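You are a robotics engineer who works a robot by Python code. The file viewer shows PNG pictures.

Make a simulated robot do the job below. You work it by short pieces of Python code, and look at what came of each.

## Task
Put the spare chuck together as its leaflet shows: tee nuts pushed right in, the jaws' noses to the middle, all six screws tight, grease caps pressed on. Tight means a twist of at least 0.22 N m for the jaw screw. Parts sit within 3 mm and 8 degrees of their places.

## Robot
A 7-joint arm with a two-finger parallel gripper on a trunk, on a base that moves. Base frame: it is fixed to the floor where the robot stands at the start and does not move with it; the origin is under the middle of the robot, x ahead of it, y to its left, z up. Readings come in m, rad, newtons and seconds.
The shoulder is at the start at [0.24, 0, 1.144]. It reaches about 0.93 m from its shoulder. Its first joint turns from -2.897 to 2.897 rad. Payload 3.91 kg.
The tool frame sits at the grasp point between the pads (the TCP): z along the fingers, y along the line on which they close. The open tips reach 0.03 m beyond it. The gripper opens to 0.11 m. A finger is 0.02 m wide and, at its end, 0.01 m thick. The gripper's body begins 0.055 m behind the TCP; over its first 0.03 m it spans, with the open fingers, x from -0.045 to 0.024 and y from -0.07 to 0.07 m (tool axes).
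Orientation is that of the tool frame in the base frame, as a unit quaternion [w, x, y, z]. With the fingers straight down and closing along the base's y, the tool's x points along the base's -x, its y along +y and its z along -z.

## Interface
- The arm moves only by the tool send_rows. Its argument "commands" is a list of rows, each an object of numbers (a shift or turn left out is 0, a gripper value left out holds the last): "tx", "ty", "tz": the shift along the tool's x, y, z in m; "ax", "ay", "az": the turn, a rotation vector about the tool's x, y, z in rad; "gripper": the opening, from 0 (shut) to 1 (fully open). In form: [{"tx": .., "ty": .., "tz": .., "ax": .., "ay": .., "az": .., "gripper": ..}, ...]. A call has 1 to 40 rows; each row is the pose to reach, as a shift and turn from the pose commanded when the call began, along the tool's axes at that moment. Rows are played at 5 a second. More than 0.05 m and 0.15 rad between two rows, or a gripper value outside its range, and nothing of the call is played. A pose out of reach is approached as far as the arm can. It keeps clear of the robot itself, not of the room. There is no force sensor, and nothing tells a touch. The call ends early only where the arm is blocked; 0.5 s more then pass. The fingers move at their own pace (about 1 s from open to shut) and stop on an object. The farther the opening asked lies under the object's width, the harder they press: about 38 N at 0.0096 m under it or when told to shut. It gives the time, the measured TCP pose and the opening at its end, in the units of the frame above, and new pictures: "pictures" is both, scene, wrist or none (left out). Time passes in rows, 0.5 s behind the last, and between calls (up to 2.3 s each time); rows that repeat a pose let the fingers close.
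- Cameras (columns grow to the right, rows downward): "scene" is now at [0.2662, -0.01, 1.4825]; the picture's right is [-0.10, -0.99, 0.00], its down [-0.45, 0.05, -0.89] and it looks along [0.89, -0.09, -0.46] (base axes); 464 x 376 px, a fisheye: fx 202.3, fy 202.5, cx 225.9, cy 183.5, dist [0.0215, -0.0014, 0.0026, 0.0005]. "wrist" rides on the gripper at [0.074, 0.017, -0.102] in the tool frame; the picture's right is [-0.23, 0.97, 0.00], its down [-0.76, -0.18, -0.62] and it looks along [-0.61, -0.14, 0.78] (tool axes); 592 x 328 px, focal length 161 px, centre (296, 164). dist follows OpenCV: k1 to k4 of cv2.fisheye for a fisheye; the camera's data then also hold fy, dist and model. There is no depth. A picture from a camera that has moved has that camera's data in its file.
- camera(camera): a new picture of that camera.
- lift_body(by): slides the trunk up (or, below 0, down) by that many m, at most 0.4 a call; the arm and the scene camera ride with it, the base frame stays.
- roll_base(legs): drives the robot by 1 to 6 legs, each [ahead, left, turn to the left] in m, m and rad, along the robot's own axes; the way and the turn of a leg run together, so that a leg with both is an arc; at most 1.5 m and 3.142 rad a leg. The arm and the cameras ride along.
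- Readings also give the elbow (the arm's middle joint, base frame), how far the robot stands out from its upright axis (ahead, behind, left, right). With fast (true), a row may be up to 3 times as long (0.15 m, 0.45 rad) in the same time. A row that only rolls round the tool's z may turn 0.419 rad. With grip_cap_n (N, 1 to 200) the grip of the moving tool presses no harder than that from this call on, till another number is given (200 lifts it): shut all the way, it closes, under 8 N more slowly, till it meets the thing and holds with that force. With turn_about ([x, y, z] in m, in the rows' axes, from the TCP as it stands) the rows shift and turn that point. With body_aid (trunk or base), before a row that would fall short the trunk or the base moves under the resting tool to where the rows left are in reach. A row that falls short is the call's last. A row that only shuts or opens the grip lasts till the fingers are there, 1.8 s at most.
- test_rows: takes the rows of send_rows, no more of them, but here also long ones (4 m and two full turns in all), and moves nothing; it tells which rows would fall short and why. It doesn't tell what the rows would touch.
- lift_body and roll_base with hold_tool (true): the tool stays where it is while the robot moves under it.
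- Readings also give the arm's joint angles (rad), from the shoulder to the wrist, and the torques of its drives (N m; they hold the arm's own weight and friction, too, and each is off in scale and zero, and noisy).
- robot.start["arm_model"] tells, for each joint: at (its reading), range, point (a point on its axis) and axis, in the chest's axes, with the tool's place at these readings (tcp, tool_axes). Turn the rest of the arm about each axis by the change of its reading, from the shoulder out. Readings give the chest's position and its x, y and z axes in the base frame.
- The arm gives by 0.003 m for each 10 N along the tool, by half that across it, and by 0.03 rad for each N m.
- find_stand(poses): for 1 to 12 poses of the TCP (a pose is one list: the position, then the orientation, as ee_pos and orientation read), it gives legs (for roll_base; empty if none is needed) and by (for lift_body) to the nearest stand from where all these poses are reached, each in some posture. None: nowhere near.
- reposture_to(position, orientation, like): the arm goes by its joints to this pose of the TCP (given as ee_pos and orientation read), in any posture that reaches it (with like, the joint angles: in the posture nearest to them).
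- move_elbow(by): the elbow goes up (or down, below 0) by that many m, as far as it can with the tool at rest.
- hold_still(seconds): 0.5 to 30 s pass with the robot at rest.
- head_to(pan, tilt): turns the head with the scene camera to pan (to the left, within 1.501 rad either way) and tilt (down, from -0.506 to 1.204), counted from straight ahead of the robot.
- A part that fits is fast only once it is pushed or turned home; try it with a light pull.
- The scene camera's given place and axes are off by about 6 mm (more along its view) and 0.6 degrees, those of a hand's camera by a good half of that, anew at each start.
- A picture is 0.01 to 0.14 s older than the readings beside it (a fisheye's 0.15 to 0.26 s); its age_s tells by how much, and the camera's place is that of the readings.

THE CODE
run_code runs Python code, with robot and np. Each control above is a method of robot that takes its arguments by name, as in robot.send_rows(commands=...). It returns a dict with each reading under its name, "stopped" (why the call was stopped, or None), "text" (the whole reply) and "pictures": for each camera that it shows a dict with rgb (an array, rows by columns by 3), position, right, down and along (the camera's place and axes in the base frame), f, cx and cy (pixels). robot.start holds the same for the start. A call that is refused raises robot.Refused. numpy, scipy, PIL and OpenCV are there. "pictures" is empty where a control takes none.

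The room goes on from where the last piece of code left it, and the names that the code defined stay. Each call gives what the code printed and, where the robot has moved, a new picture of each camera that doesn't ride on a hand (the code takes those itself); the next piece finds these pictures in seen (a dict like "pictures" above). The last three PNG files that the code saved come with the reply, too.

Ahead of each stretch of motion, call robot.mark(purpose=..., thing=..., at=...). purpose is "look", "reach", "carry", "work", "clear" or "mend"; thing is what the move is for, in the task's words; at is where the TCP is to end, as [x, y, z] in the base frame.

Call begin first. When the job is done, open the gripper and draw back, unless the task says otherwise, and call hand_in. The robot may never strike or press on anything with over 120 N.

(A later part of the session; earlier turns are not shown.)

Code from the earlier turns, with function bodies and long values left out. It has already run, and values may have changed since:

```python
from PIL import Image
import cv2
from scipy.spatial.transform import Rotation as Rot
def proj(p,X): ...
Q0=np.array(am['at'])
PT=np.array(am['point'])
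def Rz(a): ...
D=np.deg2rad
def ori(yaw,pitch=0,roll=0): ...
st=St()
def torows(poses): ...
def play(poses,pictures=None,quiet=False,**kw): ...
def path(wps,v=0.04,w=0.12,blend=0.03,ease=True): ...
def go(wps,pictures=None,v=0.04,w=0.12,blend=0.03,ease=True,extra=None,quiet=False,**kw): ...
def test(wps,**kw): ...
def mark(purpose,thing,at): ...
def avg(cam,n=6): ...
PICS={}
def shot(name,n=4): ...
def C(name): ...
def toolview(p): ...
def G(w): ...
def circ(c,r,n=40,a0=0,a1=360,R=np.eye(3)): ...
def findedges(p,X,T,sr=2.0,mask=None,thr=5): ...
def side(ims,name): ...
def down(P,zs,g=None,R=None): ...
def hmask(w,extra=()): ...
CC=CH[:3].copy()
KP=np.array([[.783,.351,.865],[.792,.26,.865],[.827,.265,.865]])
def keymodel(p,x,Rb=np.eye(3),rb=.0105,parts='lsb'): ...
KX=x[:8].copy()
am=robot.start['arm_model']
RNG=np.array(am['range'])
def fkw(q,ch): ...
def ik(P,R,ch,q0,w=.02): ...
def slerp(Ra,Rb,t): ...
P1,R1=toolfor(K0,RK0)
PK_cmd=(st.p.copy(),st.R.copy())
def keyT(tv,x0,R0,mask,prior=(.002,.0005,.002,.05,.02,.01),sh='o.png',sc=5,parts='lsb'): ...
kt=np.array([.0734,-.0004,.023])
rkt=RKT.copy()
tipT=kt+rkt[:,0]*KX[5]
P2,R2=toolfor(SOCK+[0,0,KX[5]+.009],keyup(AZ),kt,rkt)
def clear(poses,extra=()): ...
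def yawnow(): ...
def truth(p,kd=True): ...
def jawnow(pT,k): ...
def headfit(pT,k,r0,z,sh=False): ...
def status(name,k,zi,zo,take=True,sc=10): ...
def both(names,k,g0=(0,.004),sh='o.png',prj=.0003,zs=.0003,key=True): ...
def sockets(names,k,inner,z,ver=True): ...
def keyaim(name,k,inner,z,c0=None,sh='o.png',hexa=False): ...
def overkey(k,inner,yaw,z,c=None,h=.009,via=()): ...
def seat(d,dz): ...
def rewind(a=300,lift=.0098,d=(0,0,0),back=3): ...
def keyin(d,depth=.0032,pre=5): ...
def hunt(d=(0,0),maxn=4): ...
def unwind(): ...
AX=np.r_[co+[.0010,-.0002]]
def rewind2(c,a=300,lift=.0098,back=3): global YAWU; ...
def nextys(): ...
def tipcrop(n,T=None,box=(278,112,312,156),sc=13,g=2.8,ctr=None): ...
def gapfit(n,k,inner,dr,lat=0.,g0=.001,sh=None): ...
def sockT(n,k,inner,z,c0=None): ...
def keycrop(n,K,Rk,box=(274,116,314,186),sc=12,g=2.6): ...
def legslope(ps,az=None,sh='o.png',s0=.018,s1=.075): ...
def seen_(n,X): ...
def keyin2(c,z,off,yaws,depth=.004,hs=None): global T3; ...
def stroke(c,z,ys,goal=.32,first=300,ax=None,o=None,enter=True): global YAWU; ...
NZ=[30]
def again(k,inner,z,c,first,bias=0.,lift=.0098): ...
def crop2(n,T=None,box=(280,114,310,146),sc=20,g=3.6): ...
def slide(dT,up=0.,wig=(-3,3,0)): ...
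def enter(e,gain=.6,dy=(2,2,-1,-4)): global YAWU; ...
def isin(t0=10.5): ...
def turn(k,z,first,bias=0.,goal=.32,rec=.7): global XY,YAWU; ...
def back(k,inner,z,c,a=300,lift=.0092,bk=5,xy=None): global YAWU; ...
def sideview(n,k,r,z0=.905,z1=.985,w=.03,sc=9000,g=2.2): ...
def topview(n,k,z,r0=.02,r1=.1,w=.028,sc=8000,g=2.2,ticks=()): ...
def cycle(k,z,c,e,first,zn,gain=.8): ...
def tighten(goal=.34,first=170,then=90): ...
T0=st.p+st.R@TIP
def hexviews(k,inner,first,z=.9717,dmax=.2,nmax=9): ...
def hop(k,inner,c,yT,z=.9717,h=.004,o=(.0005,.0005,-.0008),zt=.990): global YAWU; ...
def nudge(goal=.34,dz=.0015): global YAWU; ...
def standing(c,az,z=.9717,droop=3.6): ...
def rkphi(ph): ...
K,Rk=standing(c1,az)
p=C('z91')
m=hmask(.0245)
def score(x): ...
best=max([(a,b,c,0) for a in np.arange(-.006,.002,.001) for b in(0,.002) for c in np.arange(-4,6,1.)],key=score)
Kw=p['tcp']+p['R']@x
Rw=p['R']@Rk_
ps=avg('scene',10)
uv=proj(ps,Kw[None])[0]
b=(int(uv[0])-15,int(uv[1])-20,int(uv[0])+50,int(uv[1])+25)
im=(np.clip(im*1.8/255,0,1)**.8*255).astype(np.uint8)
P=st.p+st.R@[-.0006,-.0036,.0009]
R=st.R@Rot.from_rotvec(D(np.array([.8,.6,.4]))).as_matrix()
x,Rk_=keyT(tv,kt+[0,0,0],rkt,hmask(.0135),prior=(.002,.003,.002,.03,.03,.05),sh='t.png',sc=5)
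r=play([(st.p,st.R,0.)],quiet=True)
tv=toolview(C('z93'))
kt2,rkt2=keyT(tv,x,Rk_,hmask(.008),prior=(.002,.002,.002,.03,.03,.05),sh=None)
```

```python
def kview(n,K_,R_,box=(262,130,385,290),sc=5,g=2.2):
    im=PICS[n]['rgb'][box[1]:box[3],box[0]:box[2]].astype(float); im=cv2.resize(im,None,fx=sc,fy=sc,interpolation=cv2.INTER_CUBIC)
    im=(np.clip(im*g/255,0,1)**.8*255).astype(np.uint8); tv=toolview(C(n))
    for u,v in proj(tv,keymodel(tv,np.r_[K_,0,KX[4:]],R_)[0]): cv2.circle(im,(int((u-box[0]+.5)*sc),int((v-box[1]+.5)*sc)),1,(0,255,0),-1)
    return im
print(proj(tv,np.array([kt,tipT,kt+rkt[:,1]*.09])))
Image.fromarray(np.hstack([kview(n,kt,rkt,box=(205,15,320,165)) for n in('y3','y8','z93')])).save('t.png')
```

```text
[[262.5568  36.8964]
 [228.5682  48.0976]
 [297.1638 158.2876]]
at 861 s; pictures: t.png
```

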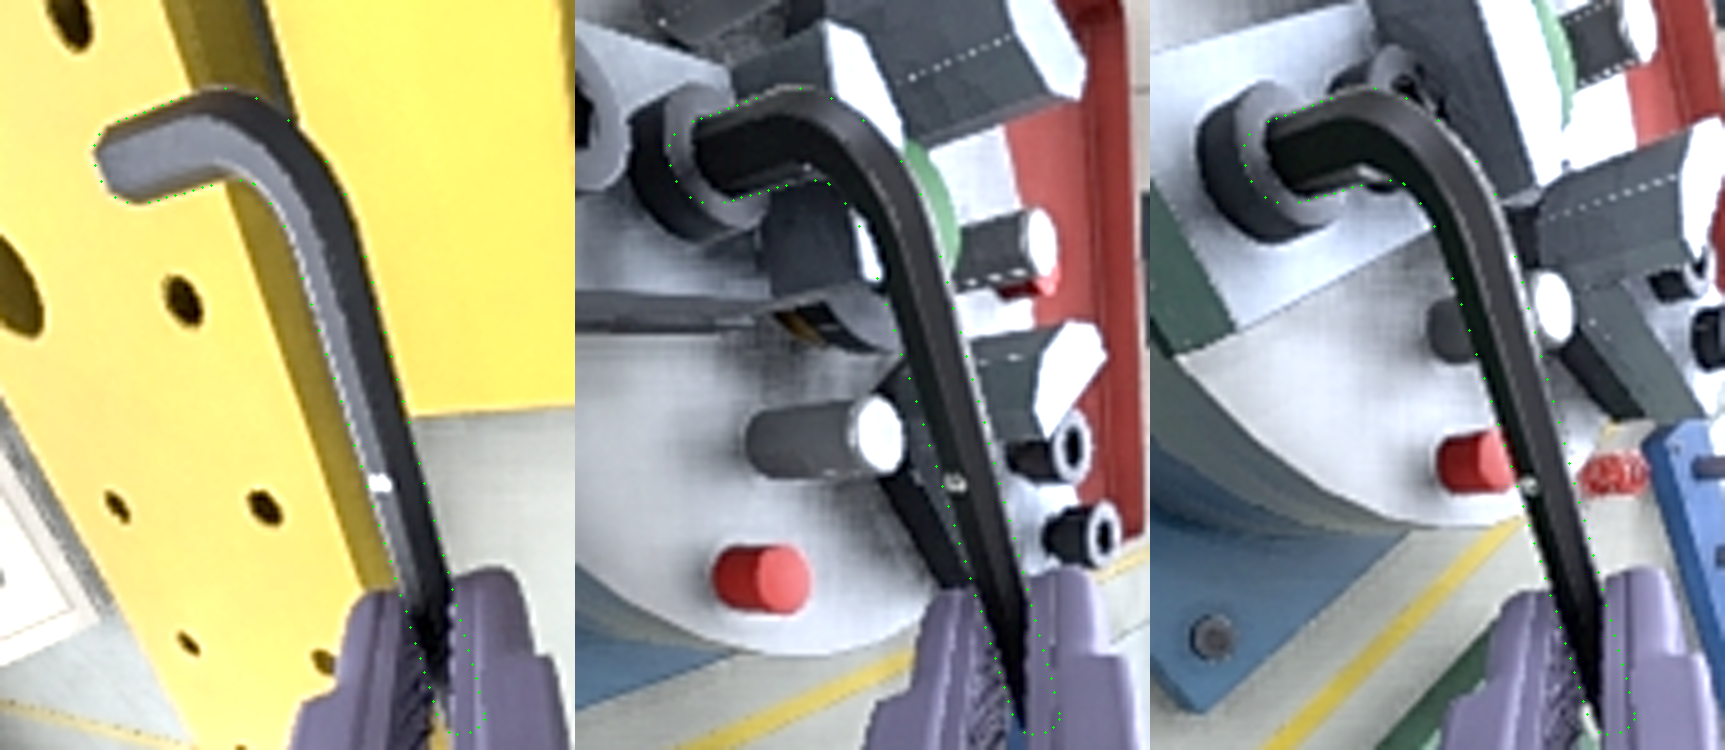

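```python
ch=(np.array(r['chest position']),np.array(r['chest axes']).T); q0=np.array(r['joint angles'])
print(fkw(q0,ch)[0],st.p)
# lift: undo the droop about the socket, then straight up
T0=st.p+st.R@tipT; lw=st.R@rkt[:,1]; Rl=Rot.from_rotvec(-np.cross([0,0,1.],lw)*D(2.5)).as_matrix()@st.R
PL=T0+[0,0,.03]-Rl@tipT
qa=ik(PL+[0,0,.02],Rl,ch,q0)[0]; PA=PK_cmd[0]+[-.003,0,.045]; qb=ik(PA,PK_cmd[1],ch,PICS['y3']['q'])[0]; print(np.round(qa,2),np.round(qb,2))
KP=np.array([kt,tipT,kt+rkt[:,1]*.045,kt+rkt[:,1]*.09])
mid=[]
for t in np.linspace(0,1,9):
    P,R,pts=fkw(qa+(qb-qa)*t,ch); mid.append((P,R)); print(round(t,2),np.round(P,3),'z',np.round(R[:,2],2),'key low',np.round((P+KP@R.T)[np.argmin((P+KP@R.T)[:,2])],3))
clear([(P,R,0) for P,R in mid],[KP])
```

```text
Traceback (most recent call last):
  File "code309", line 2, in <module>
    print(fkw(q0,ch)[0],st.p)
          ~~~^^^^^^^
  File "code164", line 4, in fkw
    p,R,pts,ax=fk(q,np.zeros(3),True); return ch[0]+ch[1]@p,ch[1]@R,ch[0]+pts@ch[1].T
               ~~^^^^^^^^^^^^^^^^^^^^
  File "code3", line 10, in fk
    pts.append(R@PT[i]+t+chest);axs.append(R@AX[i])
                                           ~^~~~~~
ValueError: matmul: Input operand 1 does not have enough dimensions (has 0, gufunc core with signature (n?,k),(k,m?)->(n?,m?) requires 1)
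at 861 s; pictures: none, as the robot has not moved
```

```python
print(am.keys()); js=am['joints'] if 'joints' in am else None
AX=np.array([j['axis'] for j in js],float); AX/=np.linalg.norm(AX,axis=1)[:,None]
print(np.allclose(PT,[j['point'] for j in js]),np.allclose(Q0,[j['at'] for j in js]))
print(fkw(q0,ch)[0],st.p)
T0=st.p+st.R@tipT; lw=st.R@rkt[:,1]; Rl=Rot.from_rotvec(-np.cross([0,0,1.],lw)*D(2.5)).as_matrix()@st.R
PL=T0+[0,0,.03]-Rl@tipT
qa=ik(PL+[0,0,.02],Rl,ch,q0)[0]; PA=PK_cmd[0]+[-.003,0,.045]; qb=ik(PA,PK_cmd[1],ch,PICS['y3']['q'])[0]; print(np.round(qa,2),np.round(qb,2))
KP=np.array([kt,tipT,kt+rkt[:,1]*.045,kt+rkt[:,1]*.09])
mid=[]
for t in np.linspace(0,1,9):
    P,R,pts=fkw(qa+(qb-qa)*t,ch); mid.append((P,R)); print(round(t,2),np.round(P,3),'z',np.round(R[:,2],2),'key low',np.round((P+KP@R.T)[np.argmin((P+KP@R.T)[:,2])],3))
clear([(P,R,0) for P,R in mid],[KP])
```

```text
dict_keys(['at', 'range', 'point', 'axis', 'slides', 'tcp', 'tool_axes'])
Traceback (most recent call last):
  File "code310", line 2, in <module>
    AX=np.array([j['axis'] for j in js],float); AX/=np.linalg.norm(AX,axis=1)[:,None]
                                    ^^
TypeError: 'NoneType' object is not iterable
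at 861 s; pictures: none, as the robot has not moved
```

```python
AX=np.array(am['axis'],float); AX/=np.linalg.norm(AX,axis=1)[:,None]
print(np.allclose(PT,am['point']),np.allclose(Q0,am['at']))
print(fkw(q0,ch)[0],st.p)
T0=st.p+st.R@tipT; lw=st.R@rkt[:,1]; Rl=Rot.from_rotvec(-np.cross([0,0,1.],lw)*D(2.5)).as_matrix()@st.R
PL=T0+[0,0,.03]-Rl@tipT
qa=ik(PL+[0,0,.02],Rl,ch,q0)[0]; PA=PK_cmd[0]+[-.003,0,.045]; qb=ik(PA,PK_cmd[1],ch,PICS['y3']['q'])[0]; print(np.round(qa,2),np.round(qb,2))
KP=np.array([kt,tipT,kt+rkt[:,1]*.045,kt+rkt[:,1]*.09])
mid=[]
for t in np.linspace(0,1,9):
    P,R,pts=fkw(qa+(qb-qa)*t,ch); mid.append((P,R)); print(round(t,2),np.round(P,3),'z',np.round(R[:,2],2),'key low',np.round((P+KP@R.T)[np.argmin((P+KP@R.T)[:,2])],3))
clear([(P,R,0) for P,R in mid],[KP])
```

```text
True True
[ 0.6604 -0.0683  1.0025] [ 0.6593 -0.0669  1.0013]
[ 1.99  0.91 -1.2   2.18  1.16 -1.17  1.58] [ 0.92  1.64 -1.78  2.02  1.04 -1.15 -0.32]
0.0 [ 0.659 -0.065  1.055] z [ 0.86  0.06 -0.51] key low [0.675 0.01  1.013]
0.12 [ 0.698 -0.008  1.036] z [ 0.8   0.14 -0.59] key low [0.691 0.055 0.976]
0.25 [0.727 0.05  1.017] z [ 0.73  0.19 -0.66] key low [0.702 0.089 0.943]
0.38 [0.747 0.107 0.998] z [ 0.65  0.22 -0.72] key low [0.714 0.116 0.918]
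0.5 [0.759 0.16  0.979] z [ 0.59  0.22 -0.78] key low [0.728 0.138 0.901]
0.62 [0.765 0.208 0.963] z [ 0.53  0.2  -0.82] key low [0.747 0.16  0.892]
0.75 [0.768 0.253 0.949] z [ 0.5   0.16 -0.85] key low [0.771 0.186 0.893]
0.88 [0.769 0.292 0.939] z [ 0.49  0.11 -0.87] key low [0.797 0.219 0.9  ]
1.0 [0.769 0.329 0.933] z [ 0.5   0.06 -0.87] key low [0.779 0.347 0.914]
least clearance (np.float64(-0.034), 2, array([ 0.0734, -0.0275,  0.0386]), array([0.7025, 0.0892, 0.943 ]))
at 861 s; pictures: none, as the robot has not moved
```

```python
bump=[0,.045,.07,.08,.075,.06,.04,.015,0]
wps=[(T0+[0,0,.004]-Rl@tipT,Rl,0.,.004),(T0+[0,0,.014]-Rl@tipT,Rl,0.,.01),(PL+[0,0,.025],Rl,0.,.025)]+[(P+[0,0,b],R,0.) for (P,R),b in list(zip(mid,bump))[1:-1]]+[(PA,PK_cmd[1],0.),(PK_cmd[0]+[0,0,.014],PK_cmd[1],0.,.016)]
ps_=path(wps); print(len(ps_)); clear(ps_[4:-4],[KP]); test(wps)
for P,R,g in ps_[::3]: X=P+KP@R.T; print(np.round(P,3),np.round(X[np.argmin(X[:,2])],3))
```

```text
35
least clearance (np.float64(0.0295), 8, array([ 0.0734, -0.0275,  0.0386]), array([0.7052, 0.0989, 1.0065]))
would fall short: row 32, 33, 34, 35 (row 32: joint 2, 7 at its end (1 is at the shoulder); short by 0.001 m and 0.297 rad; another posture of the arm reaches the last pose; with body_aid the robot looks for a place from which the rows are in reach)
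[ 0.659 -0.066  1.003] [0.675 0.01  0.964]
[ 0.659 -0.065  1.034] [0.675 0.01  0.993]
[ 0.682 -0.032  1.072] [0.684 0.037 1.019]
[0.712 0.019 1.084] [0.696 0.072 1.016]
[0.734 0.07  1.084] [0.705 0.099 1.007]
[0.749 0.118 1.072] [0.716 0.121 0.991]
[0.759 0.164 1.051] [0.729 0.139 0.972]
[0.765 0.207 1.023] [0.746 0.158 0.953]
[0.767 0.246 0.994] [0.767 0.181 0.935]
[0.768 0.281 0.964] [0.789 0.209 0.92 ]
[0.769 0.314 0.941] [0.812 0.243 0.914]
[0.772 0.329 0.907] [0.781 0.347 0.887]
at 861 s; pictures: scene
```

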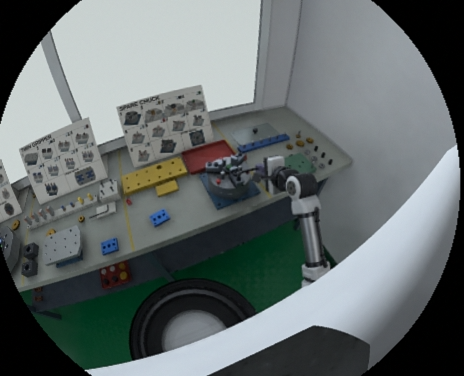

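```python
print(RNG)
def tr(wps,name=''):
    ps_=path(wps)
    if len(ps_)>40: ps_=[ps_[int(i)] for i in np.linspace(0,len(ps_)-1,40)]
    t=robot.test_rows(commands=torows(ps_))['text']; print(name,len(ps_),t[:150]); return 'every row' in t
head=[(T0+[0,0,.004]-Rl@tipT,Rl,0.,.004),(T0+[0,0,.014]-Rl@tipT,Rl,0.,.01),(PL+[0,0,.025],Rl,0.,.025)]
tail=[(PA,PK_cmd[1],0.),(PK_cmd[0]+[0,0,.014],PK_cmd[1],0.,.016)]
for dx in(0,.03,-.04):
  for sc_ in(1.,.75):
    w=[(P+[dx*np.sin(np.pi*(i+1)/8),0,b*sc_],R,0.) for i,((P,R),b) in enumerate(list(zip(mid,bump))[1:-1])]
    tr(head+w+tail,'dx %.2f sc %.2f'%(dx,sc_))
for a,b in((.45,.85),(.35,.75),(.55,.9)):
    tr(head+[(np.array([.69,.0,1.09]),R2,0.),(np.array([.69,.12,1.10]),slerp(R2,R1,a),0.),(np.array([.735,.27,1.03]),slerp(R2,R1,b),0.)]+tail,'orig')
print(np.round(slerp(R2,R1,.5),2),np.round(mid[4][1],2))
```

```text
[[-2.8623  2.8623]
 [-1.1519  2.1642]
 [-2.5656  2.5656]
 [ 0.0349  2.5656]
 [-2.8623  2.8623]
 [-2.0071  2.0071]
 [-3.002   3.002 ]]
dx 0.00 sc 1.00 35 would fall short: row 32, 33, 34, 35 (row 32: joint 2, 7 at its end (1 is at the shoulder); short by 0.001 m and 0.297 rad; another posture of the arm
dx 0.00 sc 0.75 35 would fall short: row 32, 33, 34, 35 (row 32: joint 2, 7 at its end (1 is at the shoulder); short by 0.002 m and 0.279 rad; another posture of the arm
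dx 0.03 sc 1.00 35 would fall short: row 32, 33, 34, 35 (row 32: joint 2, 7 at its end (1 is at the shoulder); short by 0.002 m and 0.297 rad; another posture of the arm
dx 0.03 sc 0.75 35 would fall short: row 32, 33, 34, 35 (row 32: joint 2, 7 at its end (1 is at the shoulder); short by 0.002 m and 0.297 rad; another posture of the arm
dx -0.04 sc 1.00 35 would fall short: row 32, 33, 34, 35 (row 32: joint 2, 7 at its end (1 is at the shoulder); short by 0.001 m and 0.279 rad; another posture of the arm
dx -0.04 sc 0.75 35 would fall short: row 32, 33, 34, 35 (row 32: joint 2, 7 at its end (1 is at the shoulder); short by 0.002 m and 0.279 rad; another posture of the arm
orig 36 would fall short: row 33, 34, 35, 36 (row 33: joint 2, 7 at its end (1 is at the shoulder); short by 0.002 m and 0.297 rad; another posture of the arm
orig 36 would fall short: row 33, 34, 35, 36 (row 33: joint 2, 7 at its end (1 is at the shoulder); short by 0.002 m and 0.297 rad; another posture of the arm
orig 36 would fall short: row 33, 34, 35, 36 (row 33: joint 2, 7 at its end (1 is at the shoulder); short by 0.003 m and 0.297 rad; another posture of the arm
[[-0.71 -0.33  0.63]
 [-0.11  0.93  0.36]
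 [-0.7   0.19 -0.69]] [[-0.79 -0.17  0.59]
 [-0.05  0.97  0.22]
 [-0.61  0.15 -0.78]]
at 861 s; pictures: scene
```

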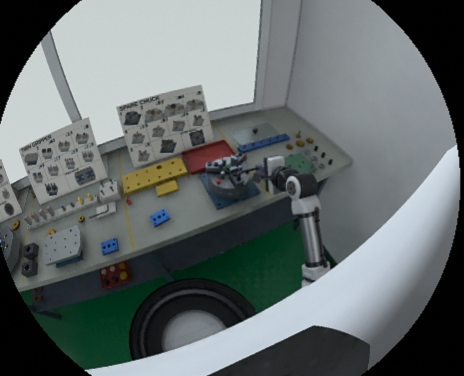

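```python
def Rlean(az,lean): return ori(az,0)@Rot.from_rotvec([D(lean),0,0]).as_matrix()
for a,l in((-87,60),(-87,-60),(97.5,30),(97.5,-30)): print(a,l,np.round(Rlean(a,l)[:,2],2))
sg=1 if Rlean(-87,60)[0,2]>0 else -1
cands={}
for nm,L in(('A',(35,15,0,-15)),('B',(25,0,-10,-20)),('C',(15,-10,-20,-28))):
    w=[(np.array(P),Rlean(a,sg*l),0.) for P,a,l in zip(([.68,-.02,1.085],[.715,.07,1.085],[.745,.17,1.05],[.764,.27,.985]),(-65,-15,35,78),L)]
    cands[nm]=head+w+tail; ok=tr(cands[nm],nm); clear(path(cands[nm])[4:-4],[KP])
```

```text
-87 60 [-0.86 -0.05 -0.5 ]
-87 -60 [ 0.86  0.05 -0.5 ]
97.5 30 [ 0.5   0.07 -0.87]
97.5 -30 [-0.5  -0.07 -0.87]
A 38 would fall short: row 34, 35, 36, 37, 38 (row 34: joint 2, 7 at its end (1 is at the shoulder); short by 0.003 m and 0.716 rad; another posture of the
least clearance (np.float64(0.0392), 0, array([ 0.0734, -0.0275,  0.0386]), array([0.6772, 0.0158, 1.0162]))
B 39 would fall short: row 36, 37, 38, 39 (row 36: joint 2, 7 at its end (1 is at the shoulder); short by 0.002 m and 0.349 rad; another posture of the arm
least clearance (np.float64(0.0384), 0, array([ 0.0734, -0.0275,  0.0386]), array([0.6769, 0.0153, 1.0154]))
C 40 would fall short: row 37, 38, 39, 40 (row 37: joint 2, 7 at its end (1 is at the shoulder); short by 0.002 m and 0.297 rad; another posture of the arm
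least clearance (np.float64(0.0364), 24, array([ 0.0734, -0.0275,  0.0386]), array([0.719 , 0.1067, 1.0134]))
at 861 s; pictures: scene
```

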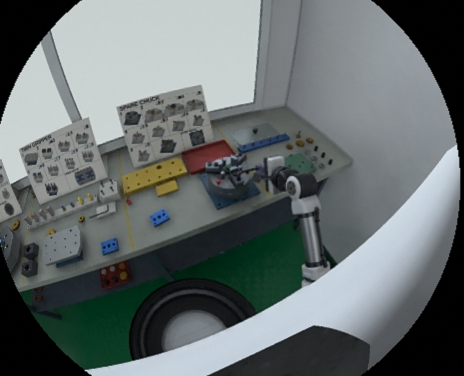

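```python
def probe(wps,name):
    base=torows([(w[0],w[1],w[2]) for w in wps]); P,R=wps[-1][0],wps[-1][1]; res=[]
    for sgn in(1,-1):
        ex=[(P,R@Rz(sgn*a),0.) for a in np.arange(.3,6.1,.3)]
        t=robot.test_rows(commands=torows([(w[0],w[1],w[2]) for w in wps]+ex))['text']
        import re; m_=re.search(r'row (\d+): (.*?);',t); res.append((round((int(m_.group(1))-len(wps))*.3,1),m_.group(2)[:40]) if m_ else 'all')
    print(name,res)
W=head+[(P+[0,0,b],R,0.) for (P,R),b in list(zip(mid,bump))[1:-1]]
for n in(1,3,4,5,6,7,8,9,10): probe(W[:n],n)
```

```text
1 [(2.7, 'joint 6, 7 at its end (1 is at the shoul'), (3.3, 'joint 6, 7 at its end (1 is at the shoul')]
3 [(2.4, 'joint 6, 7 at its end (1 is at the shoul'), (3.3, 'joint 6, 7 at its end (1 is at the shoul')]
4 [(2.4, 'joint 6, 7 at its end (1 is at the shoul'), (3.0, 'joint 6, 7 at its end (1 is at the shoul')]
5 [(2.7, 'joint 6, 7 at its end (1 is at the shoul'), (2.4, 'joint 6, 7 at its end (1 is at the shoul')]
6 [(2.7, 'joint 6, 7 at its end (1 is at the shoul'), (2.1, 'joint 6, 7 at its end (1 is at the shoul')]
7 [(3.0, 'joint 6, 7 at its end (1 is at the shoul'), (1.8, 'joint 6, 7 at its end (1 is at the shoul')]
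8 [(3.6, 'joint 6, 7 at its end (1 is at the shoul'), (1.2, 'joint 2, 7 at its end (1 is at the shoul')]
9 [(3.9, 'joint 6, 7 at its end (1 is at the shoul'), (0.9, 'joint 2, 7 at its end (1 is at the shoul')]
10 ['all', 'all']
at 861 s; pictures: scene
```

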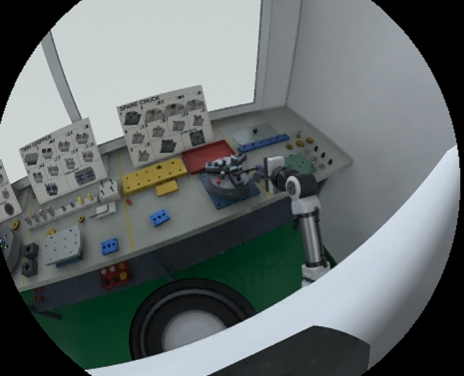

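```python
mark('carry','hex key',PK_cmd[0])
r=play([(T0+[0,0,.003]-slerp(st.R,Rl,.7)@tipT,slerp(st.R,Rl,.7),0.),(T0+[0,0,.008]-Rl@tipT,Rl,0.),(T0+[0,0,.018]-Rl@tipT,Rl,0.)])
shot('z94',4); NZ[0]=94
Image.fromarray(np.hstack([kview(n,kt,rkt,box=(205,15,320,165)) for n in('z93','z94')])).save('t.png')
```

```text
t 862.1 pos [ 0.6602 -0.0641  1.0219] err mm [ 1.   1.1 -0.6] rot err deg [0.19 0.1  0.16] grip 0.0069 stopped None
   q [2.032, 0.848, -1.26, 2.168, 1.129, -1.138, 1.525] tau [0.67, 7.9, 8.28, 3.38, 0.08, 1.63, -0.04] elbow [0.178, -0.042, 0.9394]
z94 tcp(cam) [ 0.6588 -0.0659  1.0223] minus cmd mm [-0.4 -0.7 -0.2] deg [0.21 0.02 0.24]
at 862 s; pictures: scene, t.png
```

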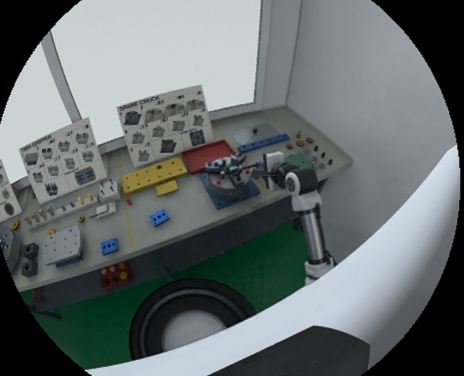

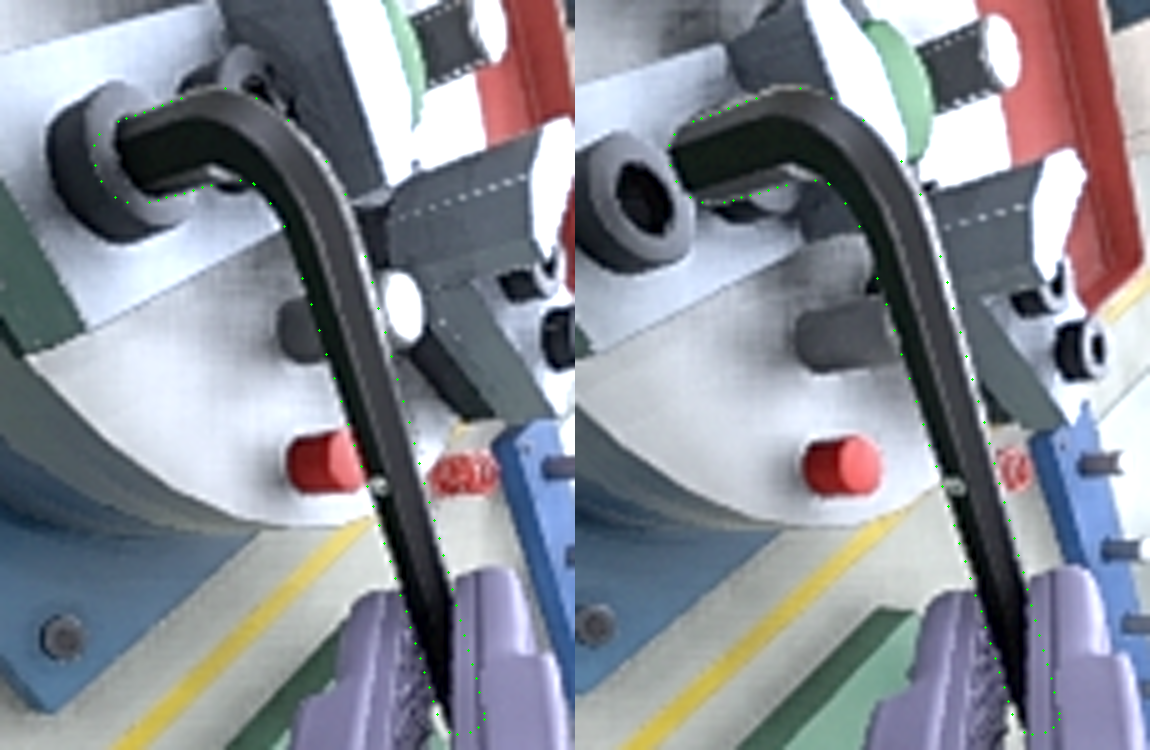

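```python
W=[(PL+[0,0,.025],Rl,0.,.025)]+[(P+[0,0,b],R,0.) for (P,R),b in list(zip(mid,bump))[1:-1]]
full=tr(W+tail,'full')
if full: r=go(W+tail)
else:
    if tr(W[:5],'part'): r=go(W[:5])
    print(r['text']); tr(W[5:]+tail,'rest')
shot('z95',4); NZ[0]=95
```

```text
full 32 would fall short: row 29, 30, 31, 32 (row 29: joint 2, 7 at its end (1 is at the shoulder); short by 0.002 m and 0.297 rad; another posture of the arm
part 17 every row is in reach
t 865.8 pos [0.7608 0.1604 1.0534] err mm [ 2.1  0.7 -1. ] rot err deg [ 0.15 -0.16  0.29] grip 0.0069 stopped None
   q [1.424, 1.403, -1.342, 2.087, 1.269, -1.222, 0.648] tau [0.82, 10.38, 11.31, 0.13, -0.18, 1.0, -0.03] elbow [0.3671, -0.1033, 1.1149]
time: 865.8
ee_pos: [0.7608, 0.1604, 1.0534]
orientation: [0.319, -0.061, 0.941, 0.099]
grip_width: 0.0069
joint angles: [1.424, 1.403, -1.342, 2.087, 1.269, -1.222, 0.648]
joint torques: [0.82, 10.38, 11.31, 0.13, -0.18, 1.0, -0.03]
elbow: [0.3671, -0.1033, 1.1149]
joints allow a turn about the tool's z of: [2.793, -3.665]
trunk travel left (down, up): [-0.685, -0.003]
robot x, y, heading: [0.0007, 0.2023, 0.126]
stands out: [0.777, 0.34, 0.34, 0.42]
chest position: [0.137, 0.2196, 1.1669]
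chest axes: [[0.9918, 0.1275, 0.0], [-0.1275, 0.9918, 0.0], [0.0, 0.0, 1.0]]
head pan, tilt: [-0.45, 0.848]
rest 17 every row is in reach
z95 tcp(cam) [0.7611 0.1584 1.0533] minus cmd mm [ 2.4 -1.3 -1.1] deg [ 0.   -0.14  0.17]
at 866 s; pictures: scene
```

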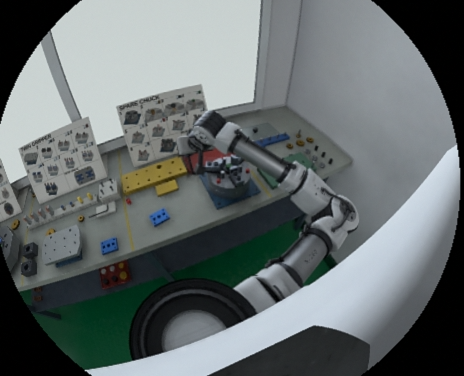

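```python
r=go(W[5:]+tail)
shot('z96',6); NZ[0]=96
def full_(n,box=(150,0,400,200),sc=3,g=1.5):
    im=PICS[n]['rgb'][box[1]:box[3],box[0]:box[2]].astype(float); im=cv2.resize(im,None,fx=sc,fy=sc,interpolation=cv2.INTER_CUBIC)
    return (np.clip(im*g/255,0,1)**.8*255).astype(np.uint8)
Image.fromarray(np.hstack([full_('y2'),full_('z96')])).save('t.png')
print(PICS['y2']['tcp'],PICS['y2']['cmd'][0],PICS['y2']['q'])
```

```text
t 869.5 pos [0.7738 0.3297 0.9029] err mm [1.6 0.7 0.5] rot err deg [0.2  0.04 0.03] grip 0.0069 stopped None
   q [0.918, 1.569, -1.806, 1.986, 0.97, -1.143, -0.33] tau [0.67, 10.82, 11.43, 0.31, -0.48, 0.37, -0.03] elbow [0.5142, 0.0011, 1.1614]
z96 tcp(cam) [0.7729 0.33   0.9027] minus cmd mm [0.8 1.  0.3] deg [ 0.01 -0.02 -0.09]
[0.7731 0.3292 0.8879] [0.7722 0.329  0.8884] [ 0.915  1.604 -1.813  1.991  0.993 -1.126 -0.318]
at 870 s; pictures: scene, t.png
```

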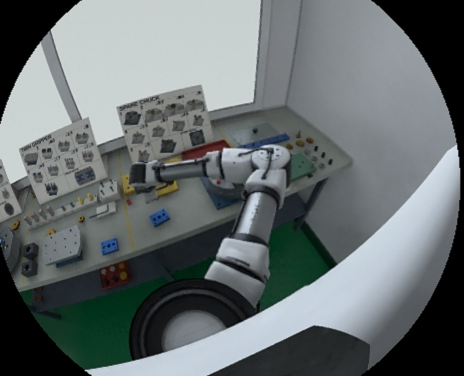

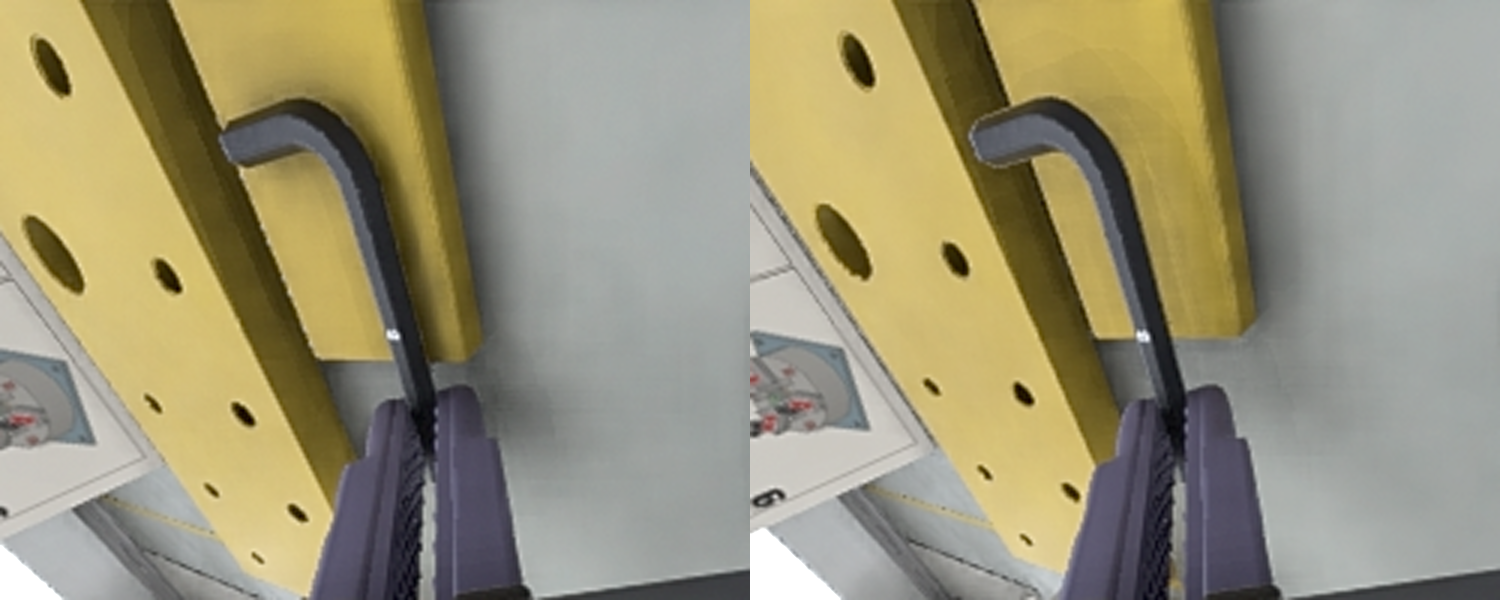

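```python
P=PK_cmd[0]+[0,-.0007,-.0005]
r=play(down(P,[P[2]+.007,P[2]+.0025,P[2]],0.,PK_cmd[1]))
shot('z97',6); NZ[0]=97
Image.fromarray(np.hstack([full_('y2'),full_('z97')])).save('t.png')
```

```text
t 870.5 pos [0.7736 0.3295 0.8878] err mm [ 1.4  1.2 -0.1] rot err deg [ 0.28 -0.03  0.05] grip 0.0069 stopped None
   q [0.911, 1.585, -1.829, 1.983, 0.969, -1.121, -0.314] tau [0.15, 10.7, 10.87, -0.29, -0.51, 0.33, -0.05] elbow [0.514, 0.0024, 1.1534]
z97 tcp(cam) [0.7731 0.3302 0.8886] minus cmd mm [0.9 1.9 0.7] deg [ 0.21  0.1  -0.03]
at 870 s; pictures: scene, t.png
```

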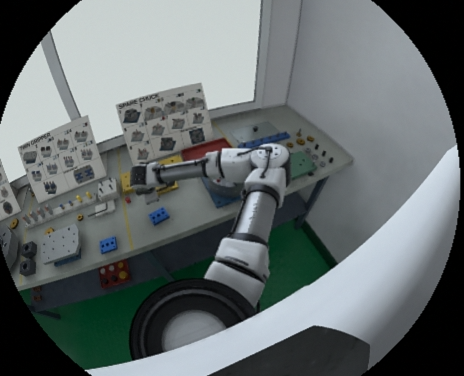

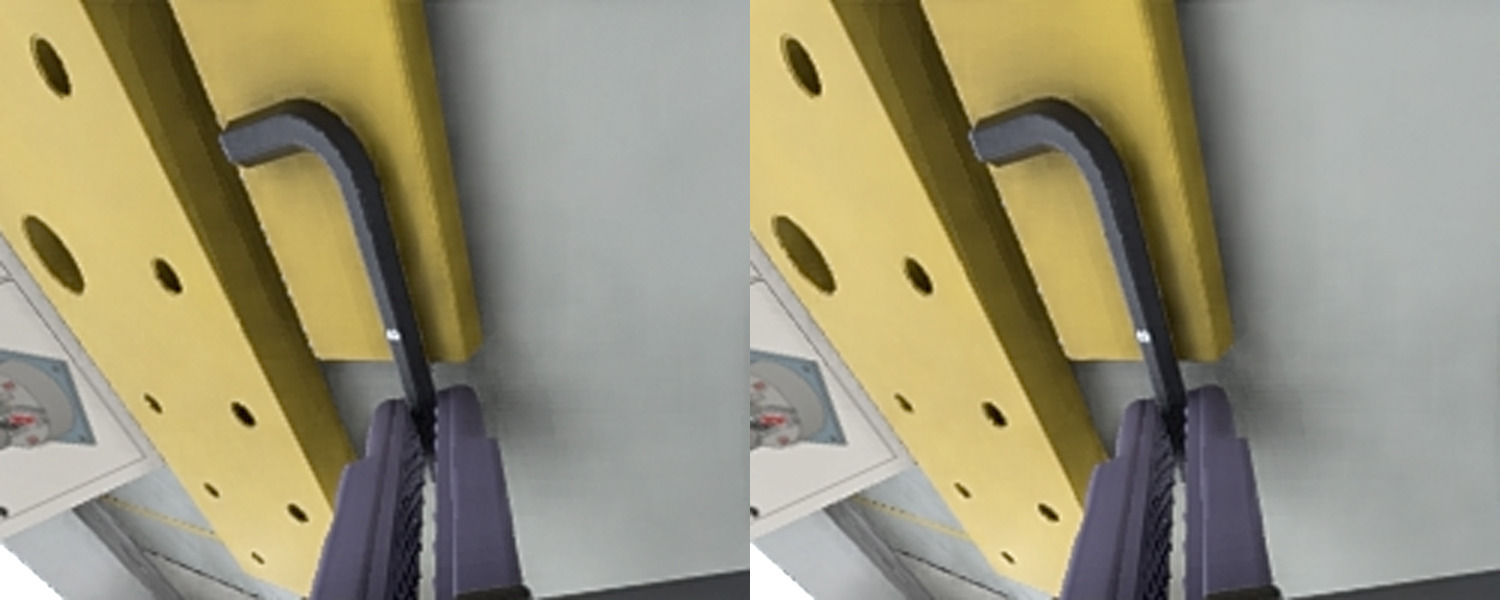

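```python
Pend=np.array([.66,.34,1.06]); mark('clear','hex key',Pend); R=st.R.copy(); P=st.p.copy()
r=play([(P,R,G(.0135))],quiet=True); print(r['grip_width'])
wps=[(P-R[:,2]*.012,R,G(.0135),.008),(P-R[:,2]*.04,R,G(.016),.025),(Pend,R,1.)]
if tr(wps,'back'): r=go(wps)
shot('z98',6); NZ[0]=98
Image.fromarray(full_('z98',box=(0,0,592,328),sc=3)).save('t.png')
```

```text
0.0136
back 8 every row is in reach
t 874.1 pos [0.6615 0.3389 1.0584] err mm [ 1.5 -1.1 -1.6] rot err deg [0.16 0.04 0.19] grip 0.1093 stopped None
   q [1.052, 1.826, -1.44, 2.342, 1.33, -1.361, -0.199] tau [1.15, 8.82, 10.02, -2.4, -0.41, 0.06, -0.08] elbow [0.4745, -0.0234, 1.2571]
z98 tcp(cam) [0.6609 0.341  1.058 ] minus cmd mm [ 0.9  1.  -2. ] deg [0.09 0.06 0.15]
at 874 s; pictures: scene, t.png
```

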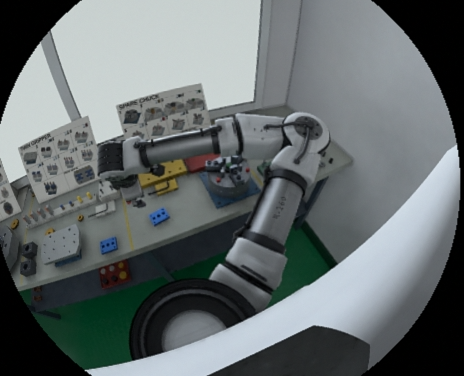

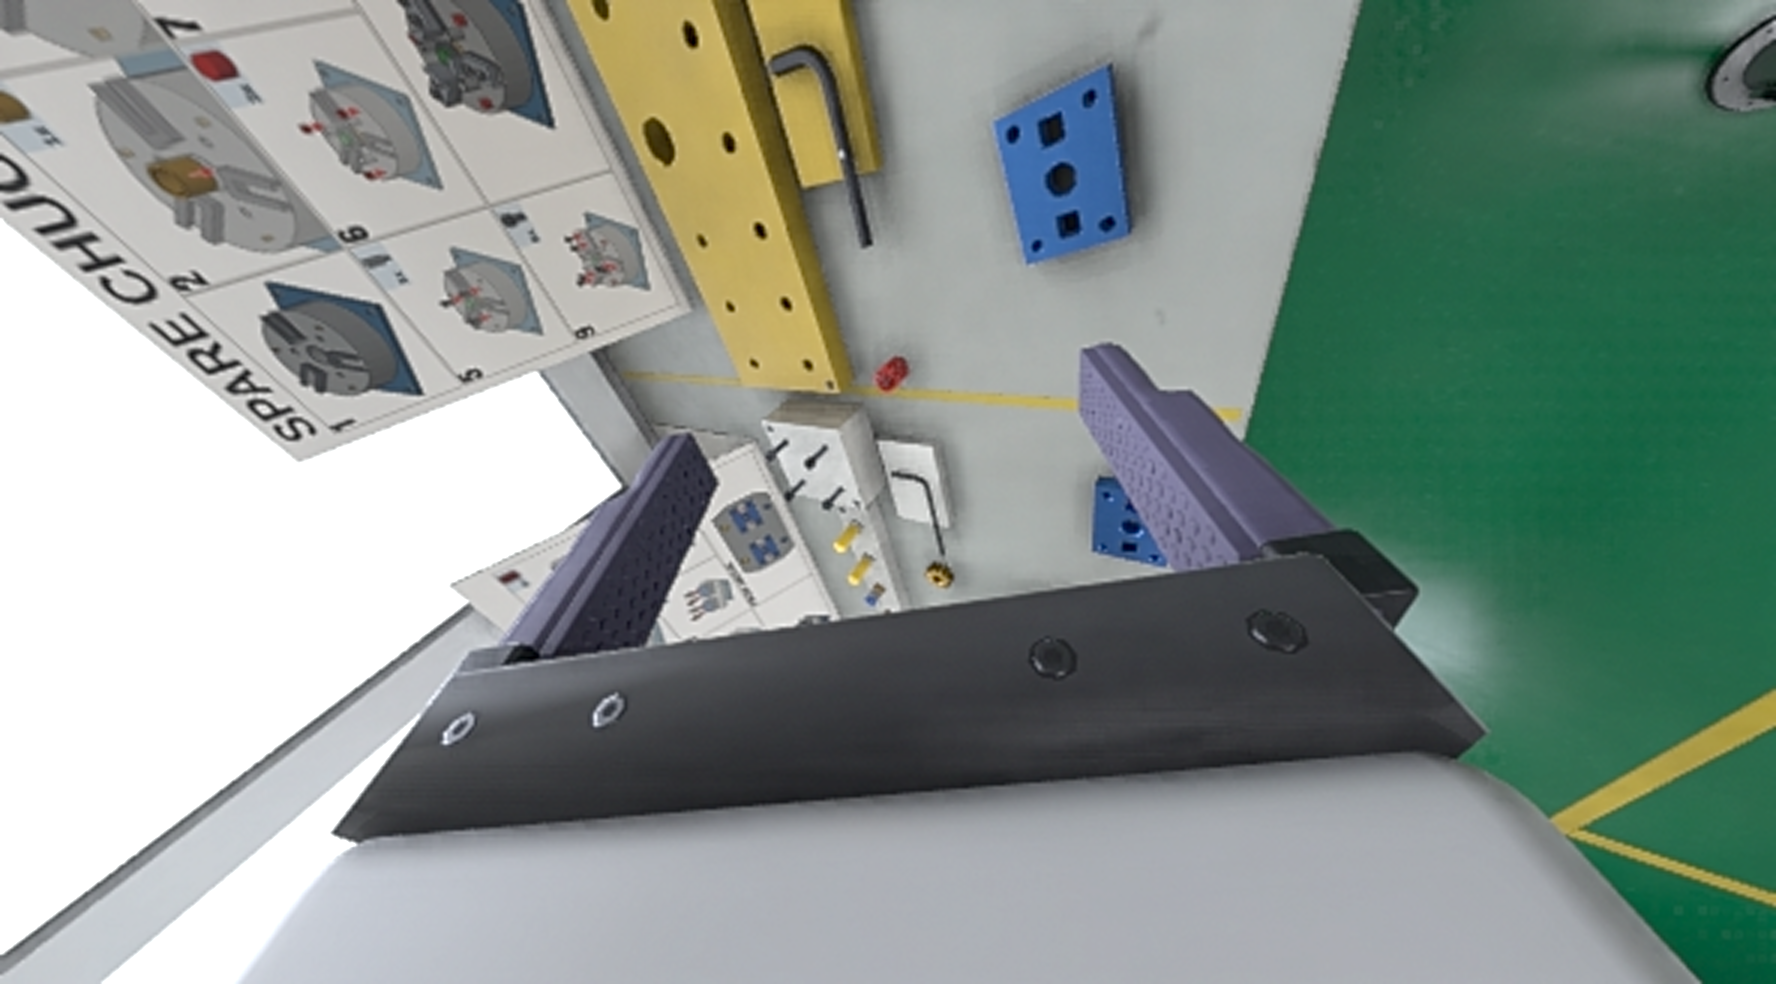

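```python
for k,ns in((0,['z83','z87','z80','z75','z82']),(1,['z83','z85','z86','z84']),(2,['z80','z87','z85','z75','z83'])):
    try: x=both(ns,k,(.0005,.0005),sh=None)
    except Exception as ex: print(k,ex)
def whole(n,sc=4,g=1.7):
    p=C(n); uv=proj(p,np.vstack([circ(CC,.1)[0],circ(CC+[0,0,.05],.1)[0]])); u0,v0=np.maximum(uv.min(0),0).astype(int); u1,v1=np.minimum(uv.max(0),[592,328]).astype(int)
    im=cv2.resize(p['rgb'][v0:v1,u0:u1].astype(float),None,fx=sc,fy=sc,interpolation=cv2.INTER_CUBIC)[::-1,::-1]
    return (np.clip(im*g/255,0,1)**.8*255).astype(np.uint8)
side([whole('z83'),whole('z87')],'o.png')
ps=avg('scene',10); uv=proj(ps,CC[None])[0]; b=(int(uv[0])-100,int(uv[1])-50,int(uv[0])+110,int(uv[1])+60)
im=cv2.resize(ps['rgb'][b[1]:b[3],b[0]:b[2]].astype(float),None,fx=8,fy=8,interpolation=cv2.INTER_CUBIC); Image.fromarray((np.clip(im*1.6/255,0,1)**.8*255).astype(np.uint8)).save('k.png')
Image.fromarray(full_('z95',box=(0,0,592,328),sc=3)).save('t.png')
```

```text
['z83', 'z87', 'z80', 'z75', 'z82'] jaw r,lat,yaw,z [61.44  0.19 -3.39  0.39] 
 inner r,lat,gap [49.62  0.18  0.28] outer [74.35 -0.04  0.44] mid r 61.98 shifts [ 0.7 -0.2  0.2 -0.1  0.  -0.  -0.3 -0.1  0.4 -0.1  0.2 -0.1 -0.1  0.1
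 -0.1]
['z83', 'z85', 'z86', 'z84'] jaw r,lat,yaw,z [ 62.65  -0.01 -10.38   0.8 ] 
 inner r,lat,gap [49.69  0.38  0.65] outer [74.37 -0.16  0.54] mid r 62.03 shifts [ 0.3 -0.4  1.  -0.3  0.2 -0.3 -0.1  0.4 -0.6  0.2 -0.2  0.7]
['z80', 'z87', 'z85', 'z75', 'z83'] jaw r,lat,yaw,z [61.7   0.19 -3.15  0.32] 
 inner r,lat,gap [50.32  0.01  0.71] outer [75.02 -0.16  0.23] mid r 62.67 shifts [-0.  -0.   0.1  0.   0.1 -0.1  0.  -0.  -0.  -0.3  0.4  0.   0.3 -0.5
  0.4]
at 874 s; pictures: o.png, k.png, t.png
```

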